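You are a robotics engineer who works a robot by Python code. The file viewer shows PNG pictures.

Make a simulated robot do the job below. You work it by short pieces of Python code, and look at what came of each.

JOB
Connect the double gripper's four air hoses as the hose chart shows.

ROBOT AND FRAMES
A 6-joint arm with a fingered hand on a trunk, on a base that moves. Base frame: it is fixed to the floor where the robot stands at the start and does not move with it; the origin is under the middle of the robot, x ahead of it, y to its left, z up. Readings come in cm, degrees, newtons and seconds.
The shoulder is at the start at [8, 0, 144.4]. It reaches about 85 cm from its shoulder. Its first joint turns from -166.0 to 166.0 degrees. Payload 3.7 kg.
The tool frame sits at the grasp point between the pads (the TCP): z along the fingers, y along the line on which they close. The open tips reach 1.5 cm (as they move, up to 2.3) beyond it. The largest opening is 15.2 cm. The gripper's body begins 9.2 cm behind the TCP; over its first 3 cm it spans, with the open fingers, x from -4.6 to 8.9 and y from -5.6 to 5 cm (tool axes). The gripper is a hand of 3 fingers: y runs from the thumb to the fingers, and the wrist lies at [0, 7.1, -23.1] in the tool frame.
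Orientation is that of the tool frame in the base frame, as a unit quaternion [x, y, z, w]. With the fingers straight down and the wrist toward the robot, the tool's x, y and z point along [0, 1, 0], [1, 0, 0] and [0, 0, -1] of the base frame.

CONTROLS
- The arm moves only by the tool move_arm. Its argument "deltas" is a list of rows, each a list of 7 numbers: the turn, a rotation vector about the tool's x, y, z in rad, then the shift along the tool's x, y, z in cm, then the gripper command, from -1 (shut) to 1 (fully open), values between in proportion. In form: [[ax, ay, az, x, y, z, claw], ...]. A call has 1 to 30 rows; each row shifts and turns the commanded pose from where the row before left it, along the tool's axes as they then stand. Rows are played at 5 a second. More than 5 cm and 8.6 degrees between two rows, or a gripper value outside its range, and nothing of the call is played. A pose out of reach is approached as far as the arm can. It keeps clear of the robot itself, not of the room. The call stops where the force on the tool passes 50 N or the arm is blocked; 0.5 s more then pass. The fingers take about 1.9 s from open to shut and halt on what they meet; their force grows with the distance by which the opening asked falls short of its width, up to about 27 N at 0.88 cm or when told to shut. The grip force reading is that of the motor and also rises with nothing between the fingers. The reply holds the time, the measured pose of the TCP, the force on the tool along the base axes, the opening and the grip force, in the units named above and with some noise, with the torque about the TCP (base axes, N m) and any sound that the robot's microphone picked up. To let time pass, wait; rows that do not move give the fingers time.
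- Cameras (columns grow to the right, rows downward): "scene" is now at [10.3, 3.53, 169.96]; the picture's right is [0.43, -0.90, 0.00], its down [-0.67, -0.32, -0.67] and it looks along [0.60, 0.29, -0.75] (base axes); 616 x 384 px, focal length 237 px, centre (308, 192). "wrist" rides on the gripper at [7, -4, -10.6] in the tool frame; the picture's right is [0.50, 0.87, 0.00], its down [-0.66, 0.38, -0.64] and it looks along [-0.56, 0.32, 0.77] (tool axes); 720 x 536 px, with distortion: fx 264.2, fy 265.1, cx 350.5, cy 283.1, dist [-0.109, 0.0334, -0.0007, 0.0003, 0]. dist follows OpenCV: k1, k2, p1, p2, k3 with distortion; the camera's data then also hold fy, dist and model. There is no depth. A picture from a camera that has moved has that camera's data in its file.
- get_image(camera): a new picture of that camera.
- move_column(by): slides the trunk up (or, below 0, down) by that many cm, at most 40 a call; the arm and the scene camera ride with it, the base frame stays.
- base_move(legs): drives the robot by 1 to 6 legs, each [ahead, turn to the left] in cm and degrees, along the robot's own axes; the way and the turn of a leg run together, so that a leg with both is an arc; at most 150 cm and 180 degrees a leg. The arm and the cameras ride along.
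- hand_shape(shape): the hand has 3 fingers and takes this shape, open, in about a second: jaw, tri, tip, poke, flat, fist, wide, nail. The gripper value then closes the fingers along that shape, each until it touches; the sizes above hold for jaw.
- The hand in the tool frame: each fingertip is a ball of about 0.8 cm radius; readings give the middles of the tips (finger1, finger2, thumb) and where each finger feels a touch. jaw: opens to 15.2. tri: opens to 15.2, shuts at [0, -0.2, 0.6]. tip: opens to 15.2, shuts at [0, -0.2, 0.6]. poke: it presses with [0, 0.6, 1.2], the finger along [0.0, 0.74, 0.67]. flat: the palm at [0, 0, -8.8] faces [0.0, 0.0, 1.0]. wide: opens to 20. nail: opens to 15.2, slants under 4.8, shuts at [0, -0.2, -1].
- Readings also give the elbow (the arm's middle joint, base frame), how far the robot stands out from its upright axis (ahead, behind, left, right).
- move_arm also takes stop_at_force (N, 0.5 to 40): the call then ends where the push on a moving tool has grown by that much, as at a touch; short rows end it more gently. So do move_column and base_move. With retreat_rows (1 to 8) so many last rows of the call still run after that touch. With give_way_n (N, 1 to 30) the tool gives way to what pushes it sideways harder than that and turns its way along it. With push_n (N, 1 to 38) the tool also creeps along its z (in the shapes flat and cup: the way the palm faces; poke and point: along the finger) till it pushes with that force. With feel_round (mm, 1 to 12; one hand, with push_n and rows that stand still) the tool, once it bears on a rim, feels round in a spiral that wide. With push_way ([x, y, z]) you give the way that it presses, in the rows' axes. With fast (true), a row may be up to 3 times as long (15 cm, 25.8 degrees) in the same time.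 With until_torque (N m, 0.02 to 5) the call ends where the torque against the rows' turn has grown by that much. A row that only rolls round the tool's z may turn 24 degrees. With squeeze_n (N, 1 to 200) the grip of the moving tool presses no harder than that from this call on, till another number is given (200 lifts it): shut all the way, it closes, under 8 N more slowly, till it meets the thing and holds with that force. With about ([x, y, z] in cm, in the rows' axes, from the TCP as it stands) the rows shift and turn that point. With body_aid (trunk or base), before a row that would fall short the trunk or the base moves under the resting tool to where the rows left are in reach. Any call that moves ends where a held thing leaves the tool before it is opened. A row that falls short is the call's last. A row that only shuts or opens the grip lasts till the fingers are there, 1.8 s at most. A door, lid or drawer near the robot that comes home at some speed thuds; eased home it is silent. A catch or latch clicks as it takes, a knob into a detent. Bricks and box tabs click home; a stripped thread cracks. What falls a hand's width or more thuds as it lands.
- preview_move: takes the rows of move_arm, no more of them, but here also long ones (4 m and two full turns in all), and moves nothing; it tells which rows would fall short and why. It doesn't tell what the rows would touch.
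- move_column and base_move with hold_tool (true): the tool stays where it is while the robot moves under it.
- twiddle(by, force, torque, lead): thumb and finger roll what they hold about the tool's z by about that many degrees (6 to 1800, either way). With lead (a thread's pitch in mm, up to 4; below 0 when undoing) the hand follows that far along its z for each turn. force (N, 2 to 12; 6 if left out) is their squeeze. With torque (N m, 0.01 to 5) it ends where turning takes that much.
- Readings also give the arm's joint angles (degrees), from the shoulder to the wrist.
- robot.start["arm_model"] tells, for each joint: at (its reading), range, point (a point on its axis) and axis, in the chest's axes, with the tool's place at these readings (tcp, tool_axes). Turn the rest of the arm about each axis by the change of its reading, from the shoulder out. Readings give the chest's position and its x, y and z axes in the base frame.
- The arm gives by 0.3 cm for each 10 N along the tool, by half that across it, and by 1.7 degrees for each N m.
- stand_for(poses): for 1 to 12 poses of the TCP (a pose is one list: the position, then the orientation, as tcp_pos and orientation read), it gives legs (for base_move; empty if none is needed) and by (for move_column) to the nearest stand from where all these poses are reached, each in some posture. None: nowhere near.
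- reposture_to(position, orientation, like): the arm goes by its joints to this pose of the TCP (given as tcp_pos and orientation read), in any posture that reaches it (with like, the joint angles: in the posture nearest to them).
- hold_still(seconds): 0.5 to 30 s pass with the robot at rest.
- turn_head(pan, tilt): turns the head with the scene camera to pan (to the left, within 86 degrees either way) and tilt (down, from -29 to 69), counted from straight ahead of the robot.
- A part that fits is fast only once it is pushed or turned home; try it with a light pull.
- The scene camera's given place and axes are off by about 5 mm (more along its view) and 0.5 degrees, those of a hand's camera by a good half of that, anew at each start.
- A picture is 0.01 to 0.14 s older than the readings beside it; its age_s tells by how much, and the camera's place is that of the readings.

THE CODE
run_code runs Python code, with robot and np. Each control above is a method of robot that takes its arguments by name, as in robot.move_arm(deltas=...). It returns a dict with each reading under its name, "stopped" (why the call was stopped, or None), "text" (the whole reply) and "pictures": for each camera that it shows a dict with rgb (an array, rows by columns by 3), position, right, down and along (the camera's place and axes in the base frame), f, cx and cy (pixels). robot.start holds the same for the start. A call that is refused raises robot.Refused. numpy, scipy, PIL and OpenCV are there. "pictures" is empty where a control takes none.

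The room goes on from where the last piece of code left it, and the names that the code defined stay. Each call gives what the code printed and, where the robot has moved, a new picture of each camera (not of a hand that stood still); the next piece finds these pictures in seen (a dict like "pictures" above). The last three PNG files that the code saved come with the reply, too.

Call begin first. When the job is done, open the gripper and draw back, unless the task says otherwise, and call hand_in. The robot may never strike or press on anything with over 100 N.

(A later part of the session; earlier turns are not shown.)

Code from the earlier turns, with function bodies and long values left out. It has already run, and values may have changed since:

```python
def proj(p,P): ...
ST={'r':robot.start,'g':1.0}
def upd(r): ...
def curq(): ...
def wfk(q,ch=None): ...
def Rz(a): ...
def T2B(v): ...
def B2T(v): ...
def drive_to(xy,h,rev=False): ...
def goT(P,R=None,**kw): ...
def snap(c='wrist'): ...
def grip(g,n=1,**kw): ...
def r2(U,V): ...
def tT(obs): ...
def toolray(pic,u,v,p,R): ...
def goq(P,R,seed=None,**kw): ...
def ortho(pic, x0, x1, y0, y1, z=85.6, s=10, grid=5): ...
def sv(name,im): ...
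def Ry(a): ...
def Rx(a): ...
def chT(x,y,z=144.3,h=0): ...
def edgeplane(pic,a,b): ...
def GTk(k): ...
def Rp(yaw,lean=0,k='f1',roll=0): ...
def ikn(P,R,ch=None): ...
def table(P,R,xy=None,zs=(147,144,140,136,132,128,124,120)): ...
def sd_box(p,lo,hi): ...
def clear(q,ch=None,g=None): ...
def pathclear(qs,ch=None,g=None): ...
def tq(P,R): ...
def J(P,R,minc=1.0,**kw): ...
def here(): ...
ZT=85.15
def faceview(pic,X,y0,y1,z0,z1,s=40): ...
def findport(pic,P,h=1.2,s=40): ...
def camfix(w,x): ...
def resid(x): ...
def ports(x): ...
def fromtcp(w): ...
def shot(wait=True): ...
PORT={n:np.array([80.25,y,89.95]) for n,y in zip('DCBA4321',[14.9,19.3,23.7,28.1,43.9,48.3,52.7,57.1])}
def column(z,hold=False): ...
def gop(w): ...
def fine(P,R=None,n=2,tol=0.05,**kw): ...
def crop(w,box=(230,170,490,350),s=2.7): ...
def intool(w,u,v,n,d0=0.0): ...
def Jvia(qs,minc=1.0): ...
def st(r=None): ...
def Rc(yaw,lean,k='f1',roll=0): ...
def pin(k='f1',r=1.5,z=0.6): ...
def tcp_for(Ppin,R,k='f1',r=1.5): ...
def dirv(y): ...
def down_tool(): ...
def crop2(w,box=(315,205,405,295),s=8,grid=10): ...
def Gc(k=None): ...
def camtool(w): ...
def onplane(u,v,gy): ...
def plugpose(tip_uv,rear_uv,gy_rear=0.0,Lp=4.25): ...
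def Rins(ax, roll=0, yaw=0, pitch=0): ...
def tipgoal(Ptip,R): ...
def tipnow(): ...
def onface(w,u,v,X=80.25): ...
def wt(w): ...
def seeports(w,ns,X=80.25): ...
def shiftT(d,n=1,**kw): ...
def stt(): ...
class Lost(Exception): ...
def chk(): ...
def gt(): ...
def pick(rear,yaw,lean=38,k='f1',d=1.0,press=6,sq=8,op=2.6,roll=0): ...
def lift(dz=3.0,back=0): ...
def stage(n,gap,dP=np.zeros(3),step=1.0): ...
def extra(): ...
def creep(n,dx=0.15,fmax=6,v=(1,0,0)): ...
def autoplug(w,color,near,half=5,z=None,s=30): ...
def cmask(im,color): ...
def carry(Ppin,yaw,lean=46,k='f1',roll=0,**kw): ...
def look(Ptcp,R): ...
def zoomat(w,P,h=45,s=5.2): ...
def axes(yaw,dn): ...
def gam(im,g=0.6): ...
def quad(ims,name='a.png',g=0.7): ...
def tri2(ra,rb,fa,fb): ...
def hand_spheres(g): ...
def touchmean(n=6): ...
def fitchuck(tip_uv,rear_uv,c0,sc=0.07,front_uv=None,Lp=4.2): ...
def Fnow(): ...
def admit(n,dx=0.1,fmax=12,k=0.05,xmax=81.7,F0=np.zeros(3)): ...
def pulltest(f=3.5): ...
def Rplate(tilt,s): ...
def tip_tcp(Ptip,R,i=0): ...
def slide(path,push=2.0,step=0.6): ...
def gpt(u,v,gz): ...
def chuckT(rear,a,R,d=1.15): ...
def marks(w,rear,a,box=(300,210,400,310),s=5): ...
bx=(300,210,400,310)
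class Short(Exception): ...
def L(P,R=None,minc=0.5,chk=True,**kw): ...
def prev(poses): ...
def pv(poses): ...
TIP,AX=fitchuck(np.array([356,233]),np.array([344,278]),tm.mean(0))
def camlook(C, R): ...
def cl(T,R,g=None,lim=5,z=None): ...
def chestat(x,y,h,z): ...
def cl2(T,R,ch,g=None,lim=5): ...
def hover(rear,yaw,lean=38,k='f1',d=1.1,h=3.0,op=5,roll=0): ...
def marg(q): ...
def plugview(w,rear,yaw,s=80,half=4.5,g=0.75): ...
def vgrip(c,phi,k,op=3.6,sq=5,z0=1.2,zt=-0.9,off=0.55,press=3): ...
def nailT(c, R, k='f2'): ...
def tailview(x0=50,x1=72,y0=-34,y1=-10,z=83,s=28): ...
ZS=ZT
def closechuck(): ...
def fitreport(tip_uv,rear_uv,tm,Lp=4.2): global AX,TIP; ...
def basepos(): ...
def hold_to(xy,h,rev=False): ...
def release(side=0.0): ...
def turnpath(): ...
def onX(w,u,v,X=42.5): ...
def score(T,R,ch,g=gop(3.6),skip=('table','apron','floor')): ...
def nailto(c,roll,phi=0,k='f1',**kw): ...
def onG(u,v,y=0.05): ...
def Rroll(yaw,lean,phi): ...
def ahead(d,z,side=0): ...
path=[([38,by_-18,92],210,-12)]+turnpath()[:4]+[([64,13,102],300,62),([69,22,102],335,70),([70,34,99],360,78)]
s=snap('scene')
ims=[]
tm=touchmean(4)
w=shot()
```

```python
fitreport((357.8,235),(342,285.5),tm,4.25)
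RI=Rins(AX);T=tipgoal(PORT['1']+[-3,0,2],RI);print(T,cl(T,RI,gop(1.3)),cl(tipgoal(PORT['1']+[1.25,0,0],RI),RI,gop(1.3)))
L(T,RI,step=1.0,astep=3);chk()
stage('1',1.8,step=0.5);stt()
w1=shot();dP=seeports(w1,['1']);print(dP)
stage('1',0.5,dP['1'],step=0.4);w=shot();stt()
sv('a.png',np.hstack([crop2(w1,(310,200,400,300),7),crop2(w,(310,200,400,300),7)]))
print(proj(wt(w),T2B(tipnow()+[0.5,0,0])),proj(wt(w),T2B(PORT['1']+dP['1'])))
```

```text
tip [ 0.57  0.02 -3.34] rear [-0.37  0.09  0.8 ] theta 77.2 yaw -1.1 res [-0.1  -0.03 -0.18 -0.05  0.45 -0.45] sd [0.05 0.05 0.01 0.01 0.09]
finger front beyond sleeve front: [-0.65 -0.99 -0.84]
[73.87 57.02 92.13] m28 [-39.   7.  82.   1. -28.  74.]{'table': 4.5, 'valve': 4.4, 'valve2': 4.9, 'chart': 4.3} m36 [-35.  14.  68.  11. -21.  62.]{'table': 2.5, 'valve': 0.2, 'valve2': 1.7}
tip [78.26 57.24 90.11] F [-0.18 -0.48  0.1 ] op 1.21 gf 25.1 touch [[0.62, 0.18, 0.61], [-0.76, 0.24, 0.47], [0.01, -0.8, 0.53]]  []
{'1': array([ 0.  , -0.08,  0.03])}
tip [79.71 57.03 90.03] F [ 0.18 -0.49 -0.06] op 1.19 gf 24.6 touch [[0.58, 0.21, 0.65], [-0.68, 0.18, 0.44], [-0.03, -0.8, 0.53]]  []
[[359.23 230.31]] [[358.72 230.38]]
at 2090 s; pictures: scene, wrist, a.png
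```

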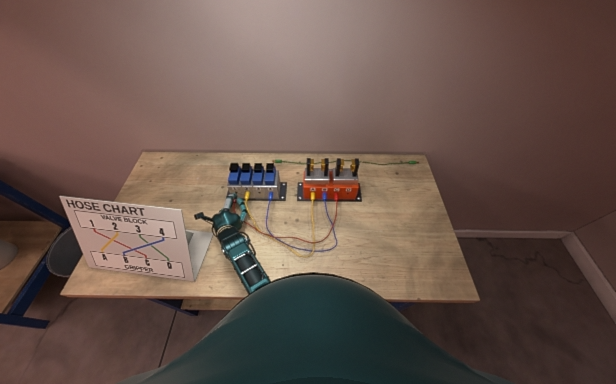

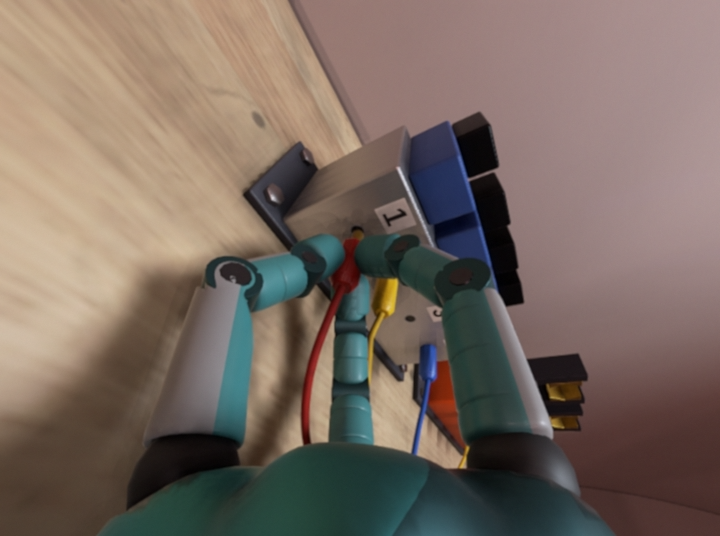

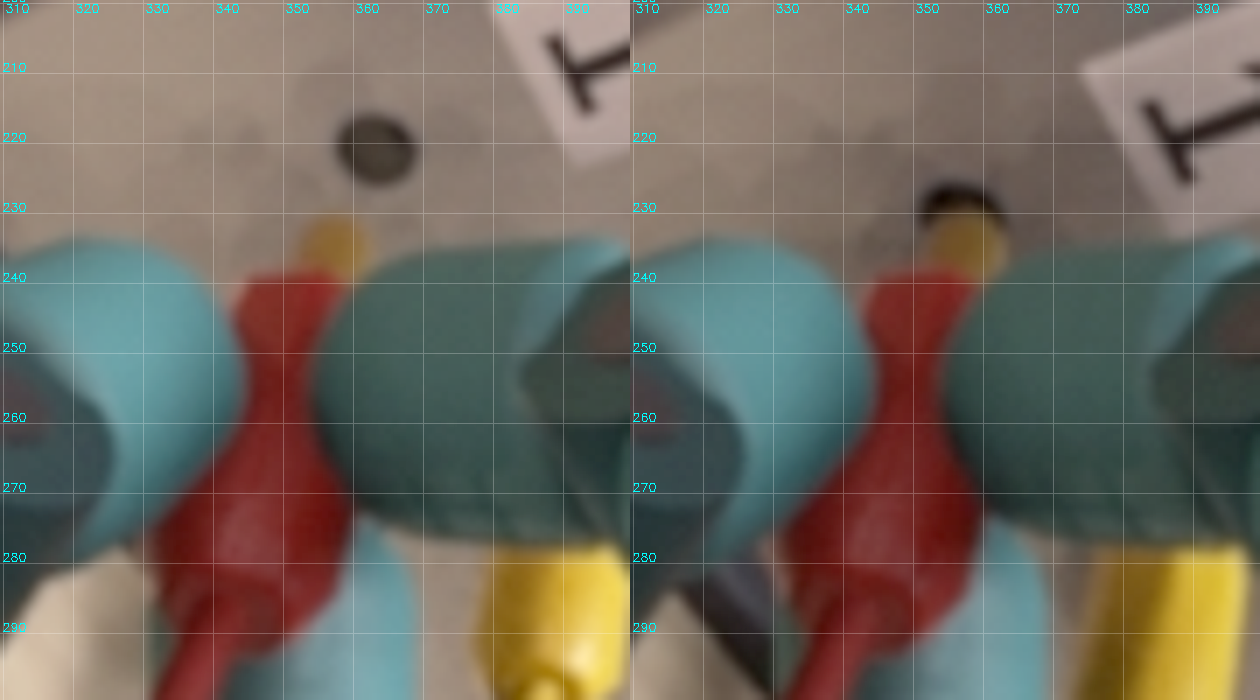

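```python
d=onX(w,357,230.6,80.25)-onX(w,359.2,230.3,80.25);print(d)
shiftT(d+[0.1,0,0],1)
creep(9,0.13,4.5)
w=shot(False);sv('a.png',crop2(w,(310,200,400,300),7))
```

```text
[ 0.    0.03 -0.14]
[79.98 57.04 90.01] F [ 0.03 -0.   -0.33] gf 25.0 [[0.7, 0.1, -0.6], [-0.5, -0.6, -0.5], [-0.4, 0.7, -0.4]] 
[80.15 57.07 89.93] F [ 0.25 -0.05 -0.25] gf 25.2 [[0.6, 0.1, -0.6], [-0.5, -0.5, -0.5], [-0.4, 0.7, -0.6]] 
[80.27 57.06 89.99] F [-0.89 -0.2  -0.05] gf 24.4 [[0.6, 0.1, -0.6], [-0.5, -0.6, -0.4], [-0.4, 0.7, -0.5]] 
[80.2  57.1  90.12] F [-1.69 -0.08  0.06] gf 24.4 [[0.7, 0.2, -0.6], [-0.5, -0.5, -0.4], [-0.4, 0.7, -0.5]] 
[80.46 56.95 89.94] F [-3.44 -0.47 -0.1 ] gf 24.8 [[0.6, 0.2, -0.6], [-0.5, -0.5, -0.4], [-0.4, 0.6, -0.5]] 
[80.56 57.01 89.99] F [-4.21 -0.28 -0.55] gf 25.4 [[0.6, 0.1, -0.6], [-0.6, -0.6, -0.4], [-0.5, 0.6, -0.5]] 
[80.62 57.08 90.  ] F [-3.14  0.43 -0.55] gf 25.2 [[0.6, 0.2, -0.6], [-0.4, -0.6, -0.4], [-0.4, 0.7, -0.5]] 
[80.66 57.11 90.01] F [-5.39 -0.45 -0.25] gf 25.2 [[0.6, 0.2, -0.7], [-0.5, -0.5, -0.4], [-0.4, 0.7, -0.5]]
at 2099 s; pictures: scene, wrist, a.png
```

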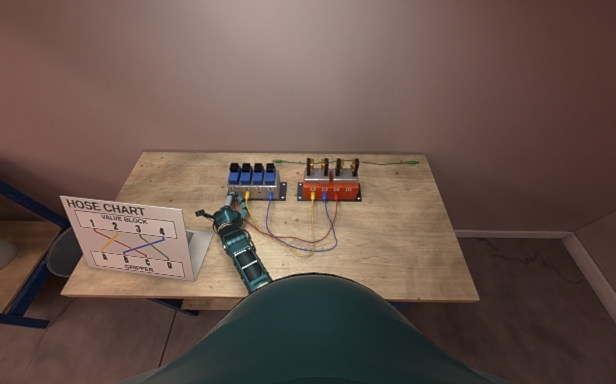

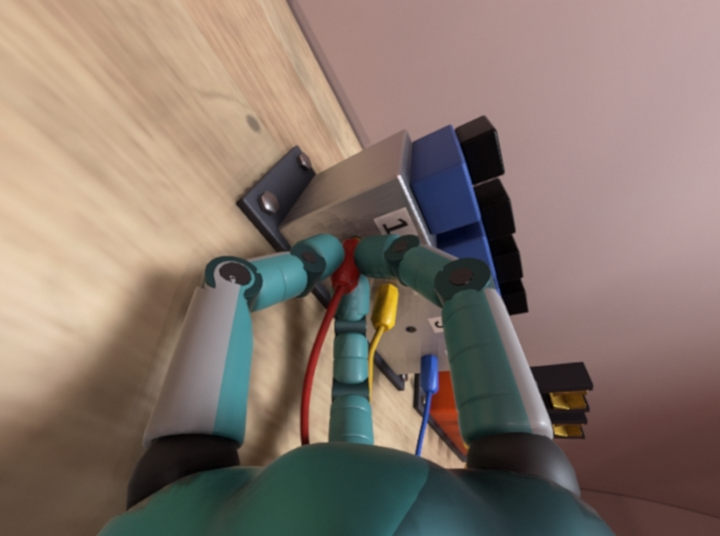

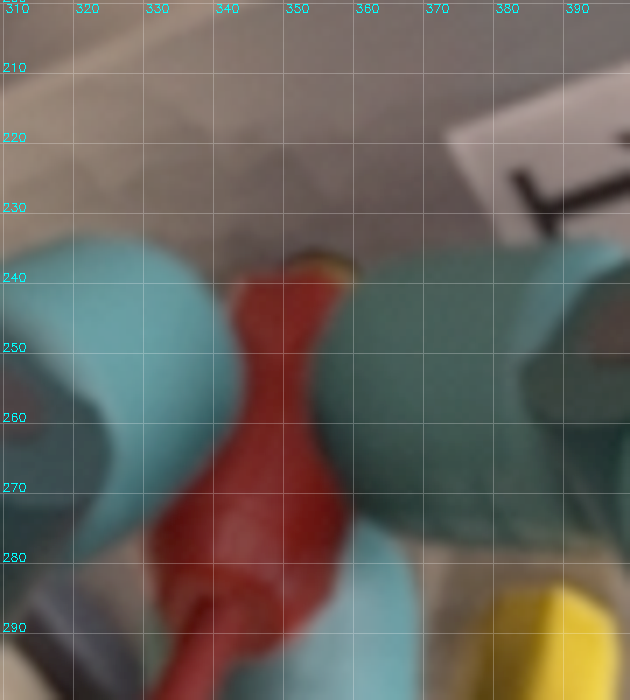

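```python
admit(10,0.1,12)
if not extra(): admit(10,0.1,19)
w=shot(False);sv('a.png',crop2(w,(310,200,400,300),7))
```

```text
[80.88 57.14 89.93] F [-6.05  0.36  0.19] gf 25.4 [[0.6, 0.1, -0.5], [-0.5, -0.5, -0.4], [-0.4, 0.7, -0.5]] 
[80.92 57.15 89.93] F [-7.47  0.84  1.12] gf 24.6 [[0.6, 0.1, -0.5], [-0.6, -0.6, -0.4], [-0.4, 0.7, -0.6]] 
[80.72 57.01 89.87] F [-8.29  0.03  0.73] gf 25.0 [[0.6, 0.1, -0.6], [-0.5, -0.5, -0.4], [-0.4, 0.7, -0.5]] 
[80.74 57.02 89.88] F [-9.43  0.7   0.31] gf 25.4 [[0.6, 0.1, -0.6], [-0.5, -0.5, -0.4], [-0.4, 0.6, -0.4]] 
[80.89 57.05 90.03] F [-10.57  -0.31   1.16] gf 24.4 [[0.6, 0.1, -0.6], [-0.5, -0.5, -0.4], [-0.4, 0.7, -0.4]] 
[80.9  57.04 90.06] F [-10.96   0.08  -0.32] gf 24.8 [[0.6, 0.1, -0.7], [-0.5, -0.5, -0.4], [-0.4, 0.7, -0.4]] 
[81.01 57.13 90.  ] F [-11.83   0.02   0.02] gf 25.1 [[0.6, 0.1, -0.6], [-0.4, -0.5, -0.4], [-0.5, 0.7, -0.5]] 
[81.02 57.13 90.  ] F [-12.47  -0.5    0.13] gf 24.7 [[0.6, 0.1, -0.6], [-0.5, -0.6, -0.4], [-0.4, 0.8, -0.5]] 
[81.16 57.14 89.98] F [-11.85  -0.53   0.51] gf 24.8 [[0.7, 0.1, -0.5], [-0.5, -0.6, -0.4], [-0.4, 0.7, -0.4]] ['heard: snap']
at 2107 s; pictures: scene, wrist, a.png
```

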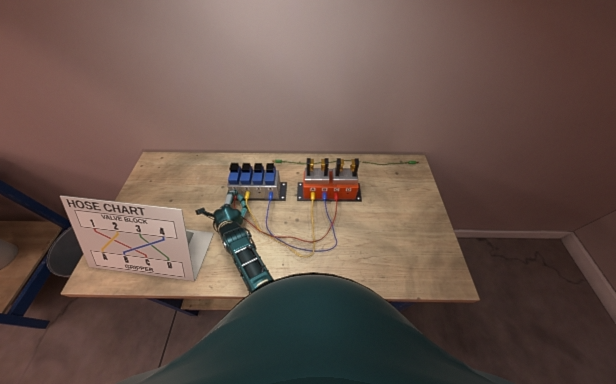

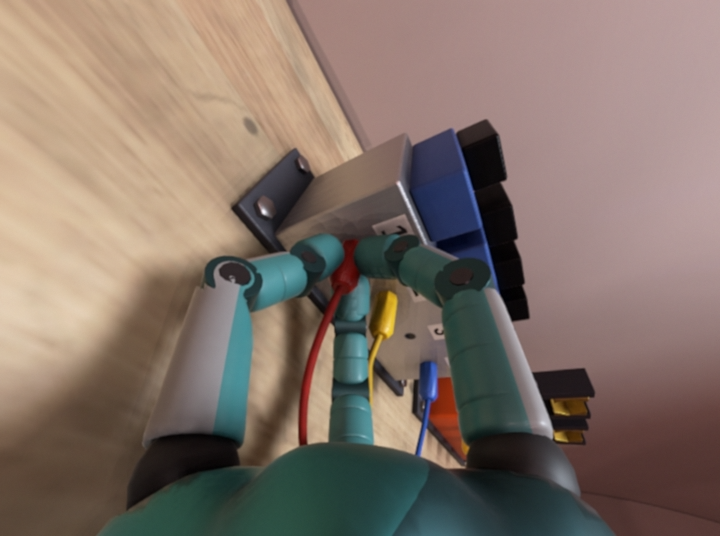

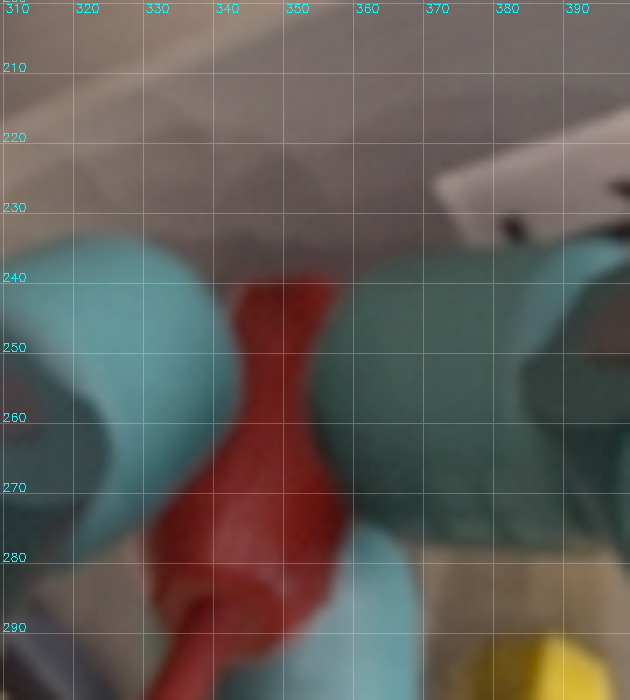

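```python
pulltest(3)
P_=here();print(cl(P_+[-6.1,-3,9.7],RI,gop(2.8)))
release(-1.5)
w=shot();sv('a.png',gam(w['rgb'],0.8));print(here())
```

```text
pull [81.15 57.15 89.99] [-7.47 -0.66 -0.56] 
 pull [81.14 57.15 89.99] [-5.68 -0.84 -0.84] 
 pull [81.12 57.13 90.03] [-1.68 -0.48 -1.55] 
 pull [81.28 57.13 90.03] [ 0.55 -0.1  -2.61] 
 pull [81.28 57.13 90.03] [ 0.96 -0.44 -2.15] 
 pull [81.27 57.13 90.02] [ 3.23 -0.28 -1.44] 
m23 [-38.   1. 106.   2. -46.  72.]{'chart': 1.1}
  G tips [[2.21, 0.04, -0.68], [-1.18, -1.93, -0.62], [-1.12, 1.95, -0.58]] touch [] op 2.77 gf 0.1 F [ 0.86  0.49 -0.31] z 90.18
None [-0.48  0.18 -0.6 ]
None [ 0.39 -0.06 -0.9 ]
None [ 0.17 -0.23  0.6 ]
[71.72 53.96 99.94]
at 2122 s; pictures: scene, wrist, a.png
```

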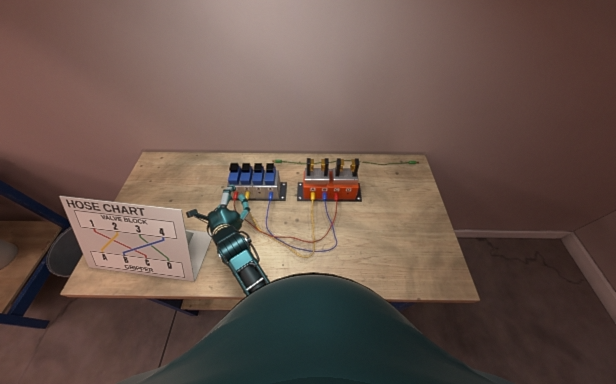

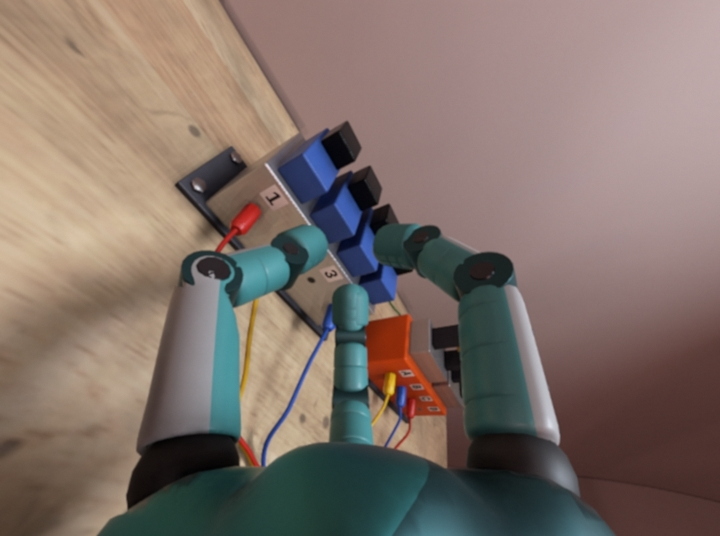

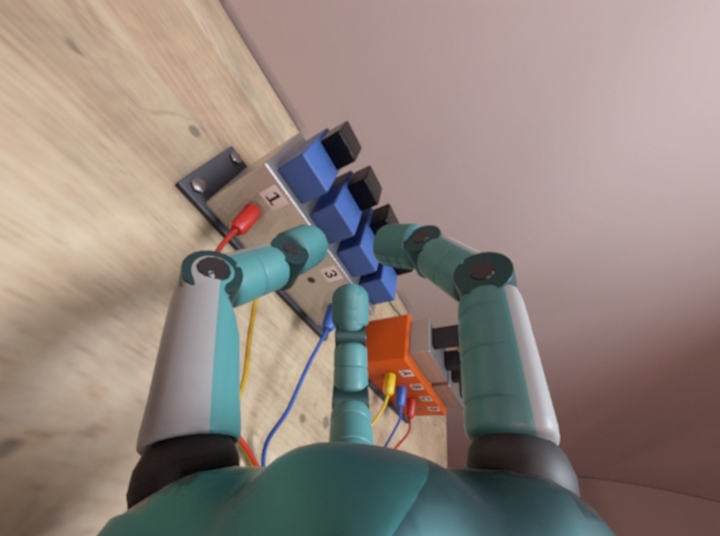

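```python
L([72,38,101],Rc(0,77),step=2)
column(146.5,hold=True)
L([63,22,103],Rc(0,50),step=2.5)
cg=np.array([100.65,-15.6,ZT+0.8])
for lean in (0,-6,-10,-14):
    Rr=Rc(180,lean);T=nailT(cg,Rr,'f1')
    print(lean,T,B2T(Rr[:,2]))
    for b in [(70,-54.7,70.6),(66.7,-60,70.6)]:
        print('   ',b,[(z,cl2(T,Rr,chestat(*b,z),gop(3.6))) for z in (146.5,138)])
```

```text
0 [101.05 -15.6   84.95] [ 0.  0. -1.]
    (70, -54.7, 70.6) [(146.5, "m24 [ 14.  33.  38. -35. -91. -58.]{'table': -1.6, 'wall': -0.4, 'apron': 2.1}"), (138, "m4 [  14.   27.   68.  -38. -111.  -72.]{'table': -1.6, 'wall': -0.4, 'apron': 2.1}")]
    (66.7, -60, 70.6) [(146.5, 'far 64.2'), (138, "m16 [ 14.  44.  37. -36. -99. -63.]{'table': -1.6, 'wall': -0.4, 'apron': 2.1}")]
-6 [101.15 -15.6   85.  ] [ 0.1  -0.   -0.99]
    (70, -54.7, 70.6) [(146.5, "m22 [ 12.  30.  43. -39. -93. -54.]{'table': -1.8, 'wall': 0.8, 'apron': 1.8}"), (138, "m5 [  12.   25.   71.  -42. -110.  -69.]{'table': -1.8, 'wall': 0.8, 'apron': 1.8}")]
    (66.7, -60, 70.6) [(146.5, 'far 63.5'), (138, "m14 [  12.   40.   43.  -40. -101.  -61.]{'table': -1.8, 'wall': 0.8, 'apron': 1.8}")]
-10 [101.22 -15.6   85.03] [ 0.17 -0.   -0.98]
    (70, -54.7, 70.6) [(146.5, "m22 [ 10.  28.  45. -42. -93. -51.]{'table': -1.9, 'wall': 1.4, 'apron': 1.7}"), (138, "m6 [  10.   23.   72.  -45. -109.  -66.]{'table': -1.9, 'wall': 1.4, 'apron': 1.7}")]
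    (66.7, -60, 70.6) [(146.5, 'far 63.2'), (138, "m14 [  10.   38.   46.  -43. -101.  -58.]{'table': -1.9, 'wall': 1.4, 'apron': 1.7}")]
-14 [101.28 -15.6   85.08] [ 0.24 -0.   -0.97]
    (70, -54.7, 70.6) [(146.5, "m22 [  8.  27.  46. -44. -93. -47.]{'table': -2.1, 'wall': 1.6, 'apron': 1.6}"), (138, "m6 [   8.   22.   73.  -48. -109.  -64.]{'table': -2.1, 'wall': 1.6, 'apron': 1.6}")]
    (66.7, -60, 70.6) [(146.5, 'far 63.0'), (138, "m14 [   9.   36.   48.  -46. -101.  -56.]{'table': -2.1, 'wall': 1.6, 'apron': 1.6}")]
at 2128 s; pictures: scene, wrist
```

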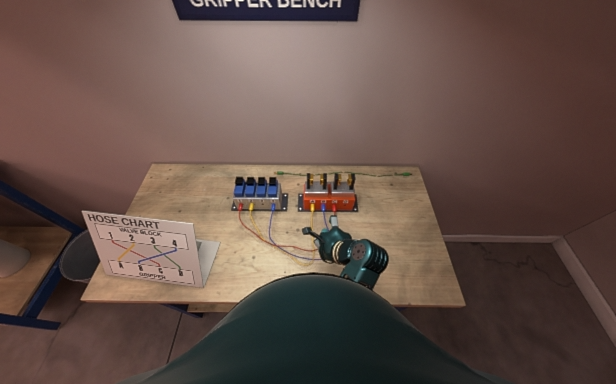

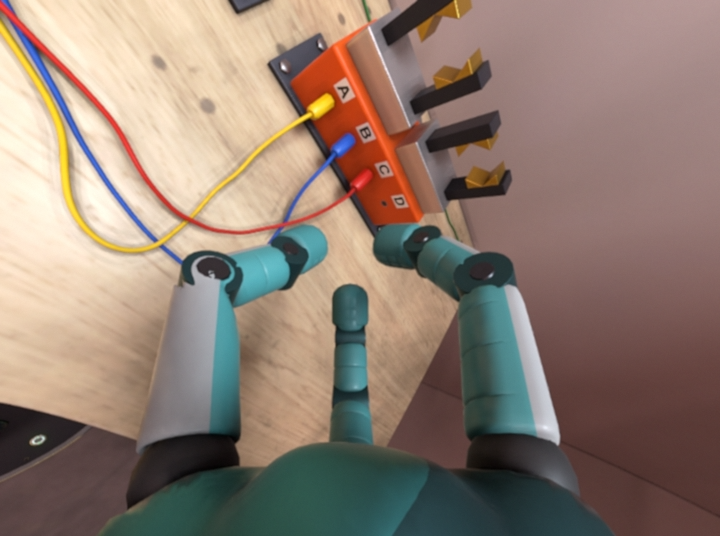

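```python
r=upd(robot.base_move(legs=[[-8,0]]));print(r['stopped'],basepos())
b,h=basepos();d=np.array([10,-55])-b
drive_to(T2B([10,-55,0]),9.2-28)
if not ST['r']['stopped']: drive_to(T2B([53,-78,0]),9.2+55)
if not ST['r']['stopped']: drive_to(T2B([70,-55,0]),9.2+70)
print(basepos(),here())
s=snap('scene');sv('a.png',gam(ortho(s,44,108,-28,70,z=ZT+0.5,s=12,grid=5),0.7))
```

```text
None (array([10.6 , 28.21]), 1.0)
[[0, -91.41062784211387], [83.21084917936987, 0], [0, 62.410627842113854]] None [13.54, -52.86, -22.1] [  4.91 -54.34   0.  ]
[[0, 5.105574526958719], [53.58901565675148, 0], [0, 81.19442547304129]] None [65.05, -68.54, 64.6] [ 53.25 -78.06   0.  ]
[[0, -1.386980258663101], [28.497281680466653, 0], [0, 15.986980258663095]] None [77.94, -42.78, 79.0] [ 70.1  -54.69   0.  ]
(array([ 70.1 , -54.69]), 69.8) [ 92.24 -15.7  103.1 ]
at 2151 s; pictures: scene, wrist, a.png
```

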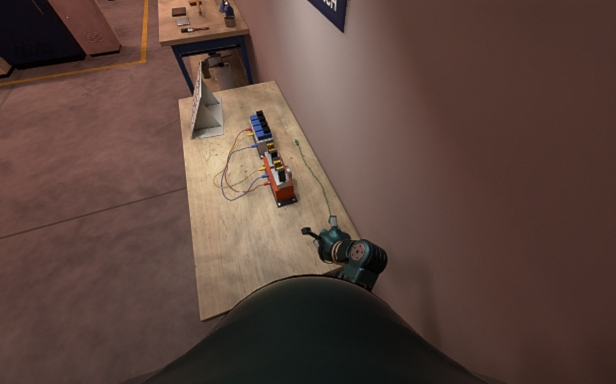

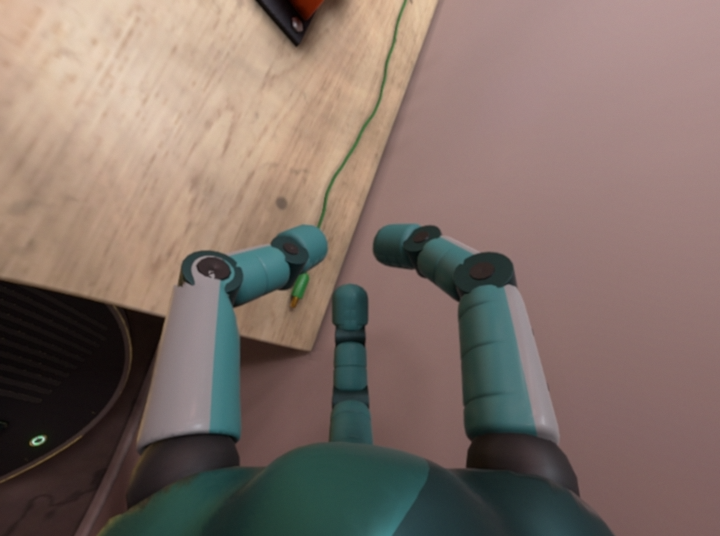

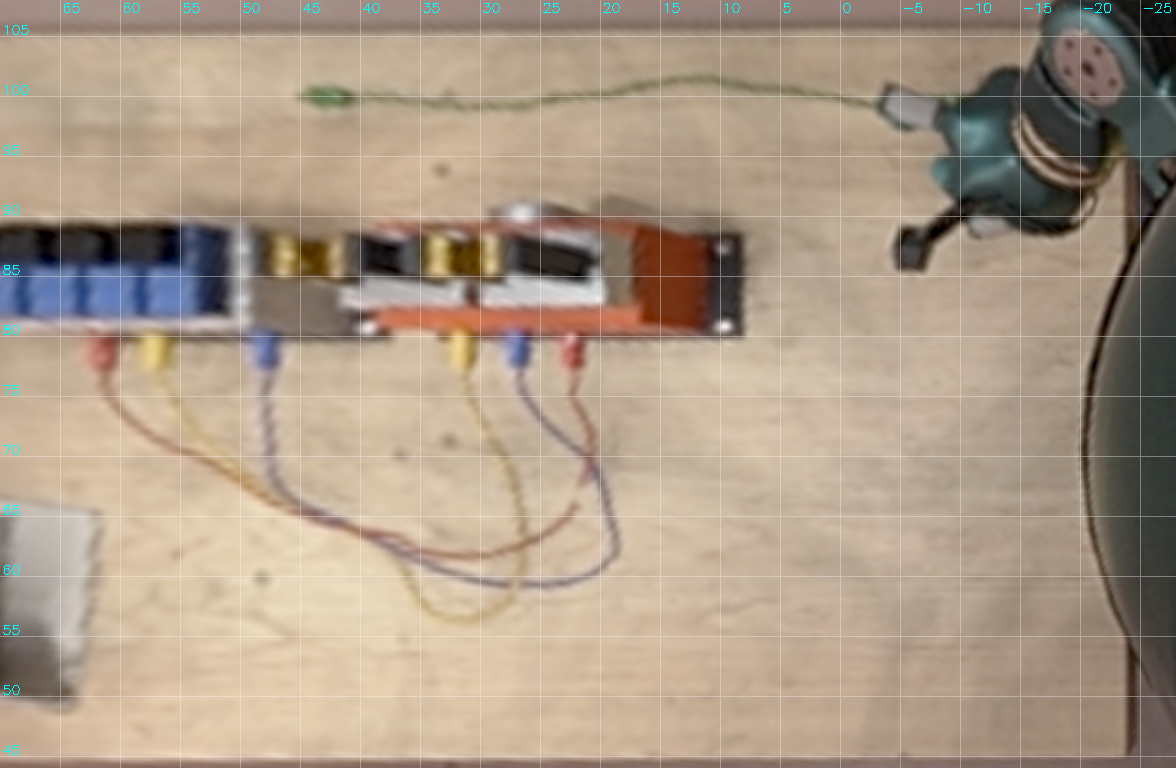

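```python
L([87,-15,102],Rc(70,50),step=2)
upd(robot.hand_shape(shape='nail'));ST['g']=1
grip(gop(3.4),3,squeeze_n=5);st()
Rg_=Rc(180,-9)
Pm=np.array([96.5,-15.6,90.5]);print(cl(Pm,Rg_),cl(Pm+[-3,0,2],Rg_))
q1=tq(Pm,Rg_);q0=curq();print(min(marg(q0+(q1-q0)*s) for s in np.linspace(0,1,30)),np.array([B2T(wfk(q0+(q1-q0)*s)[0]) for s in np.linspace(0,1,7)]).round(0).tolist())
J(Pm,Rg_,minc=2)
w=shot();sv('a.png',gam(ortho(wt(w),94,108,-26,-8,z=ZT,s=45,grid=1),0.7));sv('b.png',plugview(w,[100.7,-14.0],-90))
```

```text
op 3.38 gf 0.1 tips [[2.1, 1.23, -0.94], [-2.06, 1.14, -1.03], [0.02, -2.58, -0.97]] touch None F [0.04, 0.04, -0.06] at [ 87.06 -15.14 101.85]  
m4 [   3.   20.   72.  -42. -111.  -59.]{'table': 3.6} m-3 [  -1.   18.   80.  -43. -118.  -60.]{}
4.136840114184778 [[87.0, -15.0, 102.0], [90.0, -14.0, 98.0], [92.0, -13.0, 95.0], [93.0, -13.0, 92.0], [94.0, -13.0, 90.0], [95.0, -14.0, 90.0], [97.0, -16.0, 91.0]]
J clear {'table': 2.4}
jmove err [-0.05  0.06  0.03] [-0.08  0.3  -0.28 -0.08 -0.24 -0.22]
at 2162 s; pictures: scene, wrist, a.png, b.png
```

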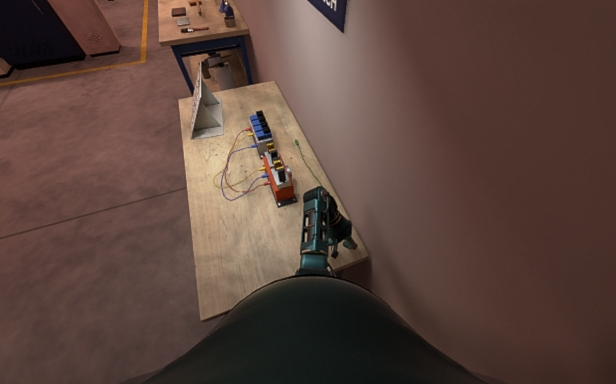

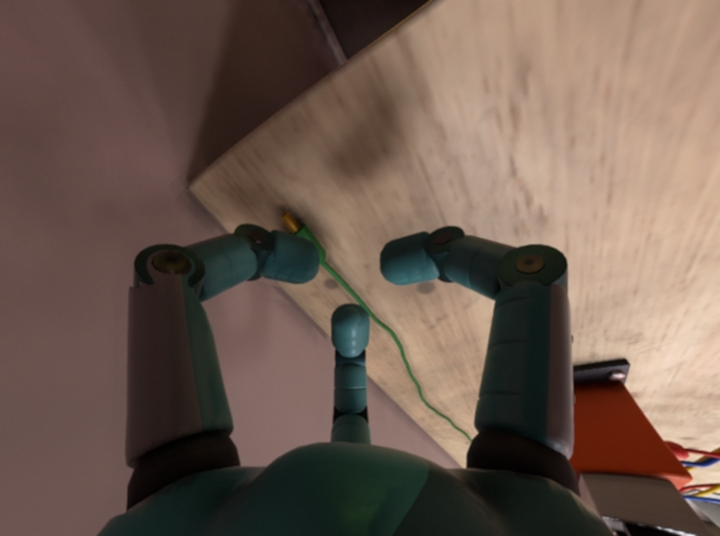

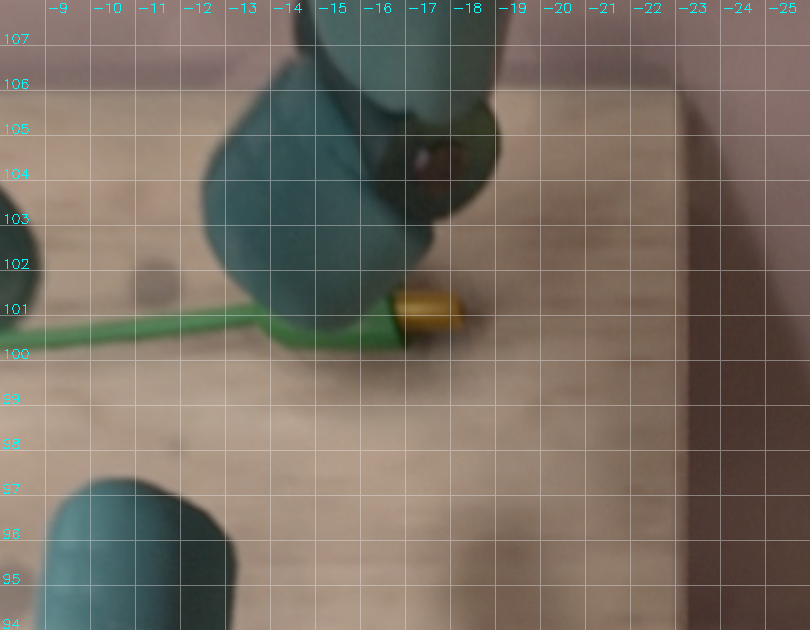

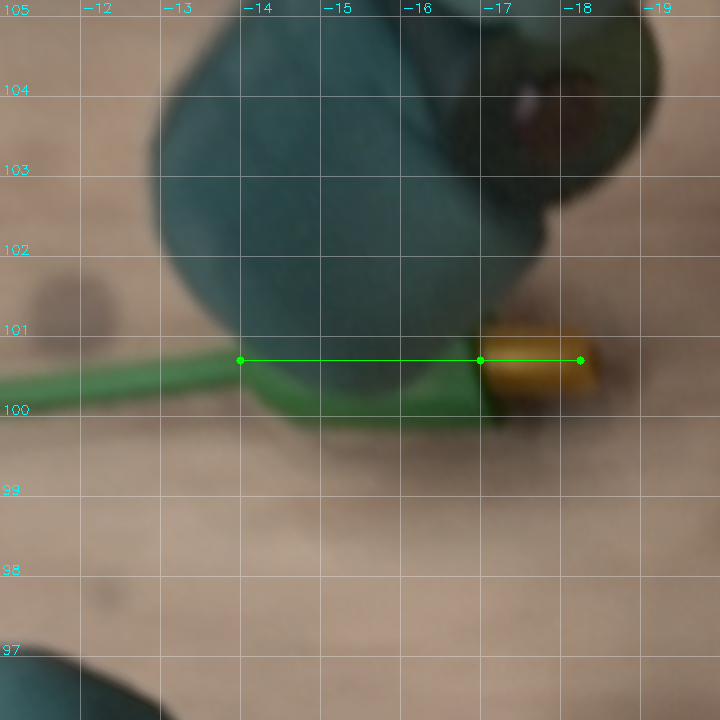

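```python
Rg_=Rc(180,-7);P=np.array([100.7+0.55+0.12,-15.6,ZS])
column(143,hold=True)
print(cl(P+[0,0,1.5],Rg_))
L(P+[0,0,3],Rg_,chk=False,step=0.6,stop_at_force=3);print(ST['r']['stopped'])
L(P+[0,0,1.4],Rg_,chk=False,step=0.4,stop_at_force=3);fine(P+[0,0,1.3],Rg_,n=1);print(Fnow())
w=shot();sv('b.png',plugview(w,[100.7,-14.1],-90))
L(P+[0,0,-0.9],Rg_,chk=False,step=0.15,stop_at_force=3);print(here()-P);st()
ims=[crop(shot(False))]
grip(gop(3.4),4,push_n=3,push_way=down_tool());st()
grip(-1,8,squeeze_n=5,push_n=3,push_way=down_tool());st();ims.append(crop(shot(False)))
sv('a.png',gam(np.hstack(ims),0.7))
```

```text
m12 [  10.   26.   60.  -41. -103.  -61.]{'table': -0.2, 'wall': 0.8, 'apron': 3.5}
Traceback (most recent call last):
  File "code285", line 4, in <module>
    L(P+[0,0,3],Rg_,chk=False,step=0.6,stop_at_force=3);print(ST['r']['stopped'])
    ~^^^^^^^^^^^^^^^^^^^^^^^^^^^^^^^^^^^^^^^^^^^^^^^^^^
  File "code136", line 6, in L
    qs=[tq(P0+(P-P0)*s,R0@Rot.from_rotvec(rv*s).as_matrix()) for s in np.linspace(0.05,1,20)]
        ~~^^^^^^^^^^^^^^^^^^^^^^^^^^^^^^^^^^^^^^^^^^^^^^^^^^
  File "code25", line 38, in tq
    assert marg(q)>0.5,'limit %s'%q
           ^^^^^^^^^^^
AssertionError: limit [   3.75   19.91   77.39  -43.59 -114.85  -64.08]
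at 2163 s; pictures: scene, wrist
```

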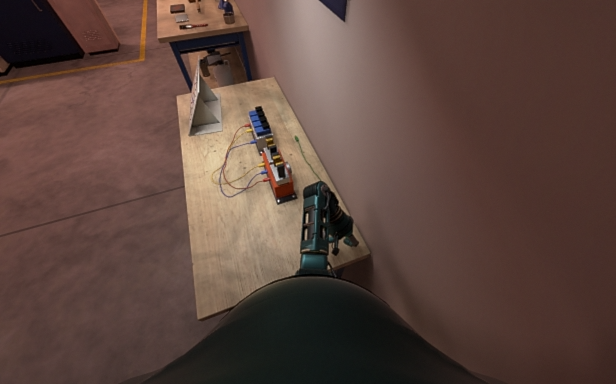

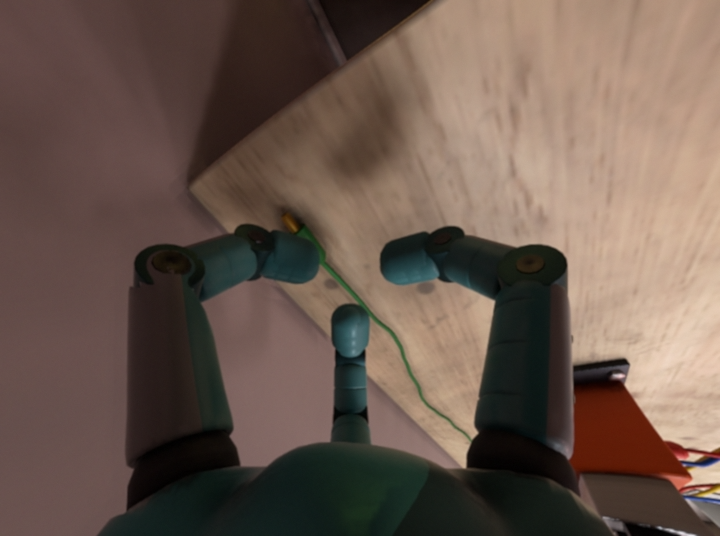

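```python
column(146.5,hold=True)
print(cl(P+[0,0,1.5],Rg_),cl(P+[0,0,-0.3],Rg_))
L(P+[0,0,3],Rg_,chk=False,step=0.6,stop_at_force=3);print(ST['r']['stopped'])
L(P+[0,0,1.4],Rg_,chk=False,step=0.4,stop_at_force=3);fine(P+[0,0,1.3],Rg_,n=1);print(Fnow())
w=shot();sv('b.png',plugview(w,[100.7,-14.1],-90))
L(P+[0,0,-0.9],Rg_,chk=False,step=0.15,stop_at_force=3);print(here()-P);st()
ims=[crop(shot(False))]
grip(gop(3.4),4,push_n=3,push_way=down_tool());st()
grip(-1,8,squeeze_n=5,push_n=3,push_way=down_tool());st();ims.append(crop(shot(False)))
sv('a.png',gam(np.hstack(ims),0.7))
```

```text
m18 [ 10.  28.  51. -40. -97. -56.]{'table': -0.2, 'wall': 0.8, 'apron': 3.5} m22 [ 10.  30.  43. -40. -93. -53.]{'table': -2.0, 'wall': 0.8, 'apron': 1.7}
None
[ 0.08 -0.11  0.  ]
STOP stopped in row 13: the force on the tool changed by as much as was asked; the commanded pose now lies on the row's line, as far along as the tool got
off by [0.03 0.07 0.95] 0.2
[0.04 0.07 0.05]
op 3.37 gf 0.0 tips [[2.2, 1.32, -0.95], [-2.06, 1.14, -1.03], [-0.06, -2.45, -1.0]] touch [[2.31, 1.28, -0.21], None, None] F [0.1, 0.2, 0.8] at [101.41 -15.53  85.2 ] stopped in row 13: the force on the tool changed by as much as was asked; the commanded pose now lies on the row's line, as far along as the tool got 
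op 3.35 gf 0.1 tips [[2.14, 1.23, -1.04], [-2.06, 1.14, -1.03], [-0.06, -2.45, -1.0]] touch [[2.16, 1.29, -0.2], None, None] F [0.18, 0.07, 2.57] at [101.37 -15.49  85.1 ]  
op 1.83 gf 5.1 tips [[1.55, 0.85, -1.12], [-1.29, 0.69, -0.96], [0.02, -1.75, -1.04]] touch [[1.28, 0.68, -0.78], [-0.74, 0.86, -1.01], [0.61, -1.27, -1.19]] F [-0.27, -0.08, 2.11] at [101.36 -15.52  84.8 ]
at 2176 s; pictures: scene, wrist, b.png, a.png
```

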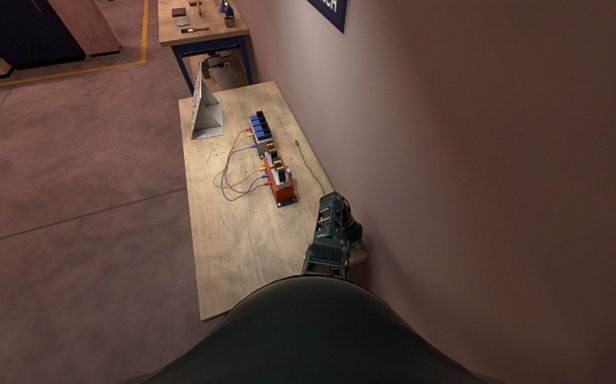

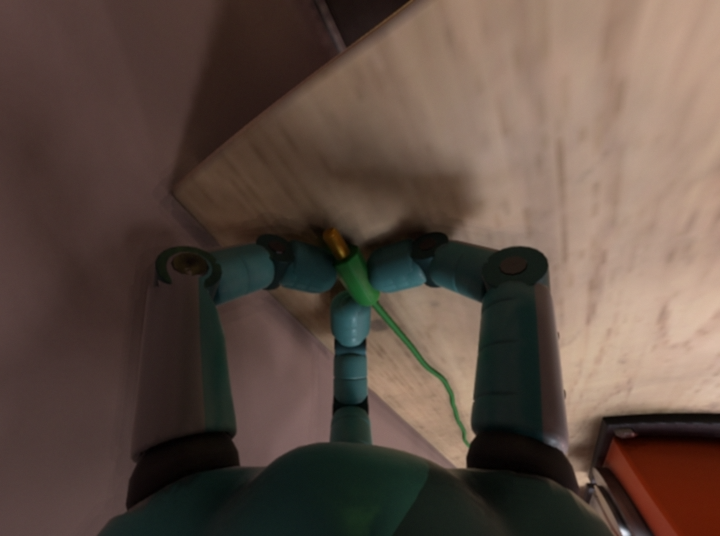

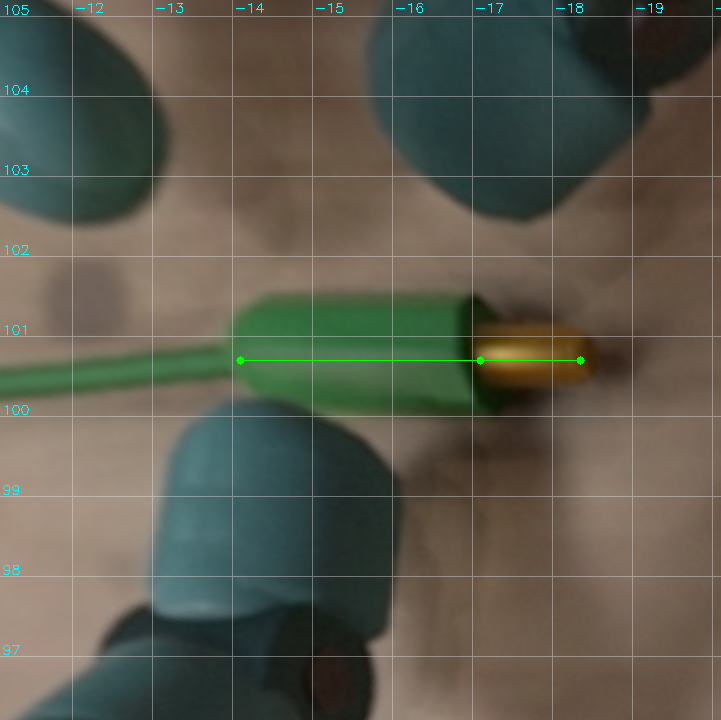

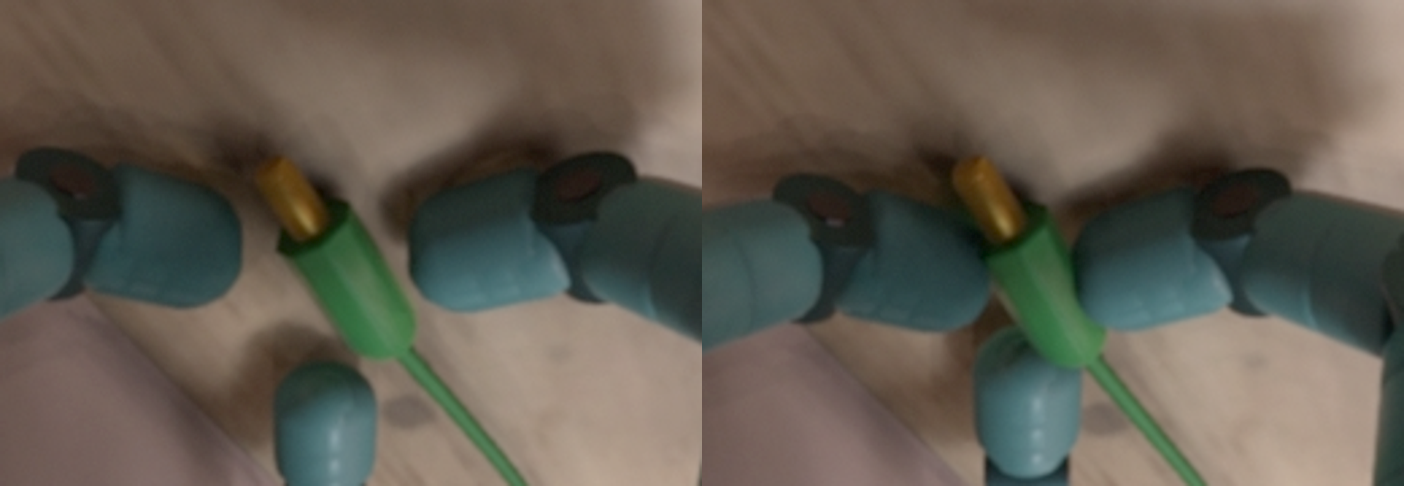

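```python
shiftT([-0.3,0,2.4],3);chk();st()
grip(-1,3,squeeze_n=9);st()
L([94,-14.5,87.6],Rc(180,-7,'f1',-5),step=1.0,chk=False);chk();st()
w=shot();sv('a.png',gam(crop(w),0.7))
s=snap('scene');sv('b.png',gam(ortho(s,76,108,-34,50,z=ZT+0.2,s=15,grid=5),0.7))
for P_,rl in [([94,-10,95],-20),([93,-6,102],-35),([93,-3,110],-45),([93,-12,100],-35),([93.5,-20,91],-20),([93.5,-25,87],-20)]:
    print(P_,rl,cl(P_,Rc(180,0,'f1',rl),gop(1.8)),B2T(Rc(180,0,'f1',rl)[:,2]))
```

```text
op 1.87 gf 5.5 tips [[1.55, 0.85, -1.12], [-1.41, 0.73, -1.04], [0.02, -1.75, -1.04]] touch [[1.01, 0.56, -1.01], [-0.7, 0.79, -1.09], [0.57, -1.32, -0.99]] F [-0.8, 0.1, 0.1] at [100.84 -15.62  87.25]  
op 1.81 gf 9.1 tips [[1.48, 0.86, -1.09], [-1.17, 0.75, -1.07], [-0.01, -1.52, -1.15]] touch [[1.01, 0.59, -1.11], [-0.57, 0.69, -1.07], [0.58, -1.14, -1.16]] F [0.0, 0.47, 0.06] at [100.86 -15.6   87.25]  
op 1.73 gf 9.0 tips [[1.53, 0.82, -1.19], [-1.17, 0.75, -1.07], [-0.01, -1.52, -1.15]] touch [[1.05, 0.66, -1.14], [-0.59, 0.74, -1.05], [0.62, -1.33, -1.1]] F [0.0, 0.5, 0.2] at [ 94.15 -14.42  87.72]  
[94, -10, 95] -20 m5 [   6.   17.   90.  -26. -110.  -61.]{} [ 0.    0.34 -0.94]
[93, -6, 102] -35 m4 [   6.   16.  104.  -18. -111.  -59.]{} [ 0.    0.57 -0.82]
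[93, -3, 110] -45 m-1 [   7.   20.  113.  -14. -116.  -58.]{} [ 0.    0.71 -0.71]
[93, -12, 100] -35 m6 [  11.    6.  113.  -17. -109.  -63.]{} [ 0.    0.57 -0.82]
[93.5, -20, 91] -20 m11 [  14.    1.  102.  -25. -104.  -67.]{'table': 4.0} [ 0.    0.34 -0.94]
[93.5, -25, 87] -20 m17 [ 20.  -6. 101. -25. -94. -69.]{'table': 1.0} [ 0.    0.34 -0.94]
at 2180 s; pictures: scene, wrist, a.png, b.png
```

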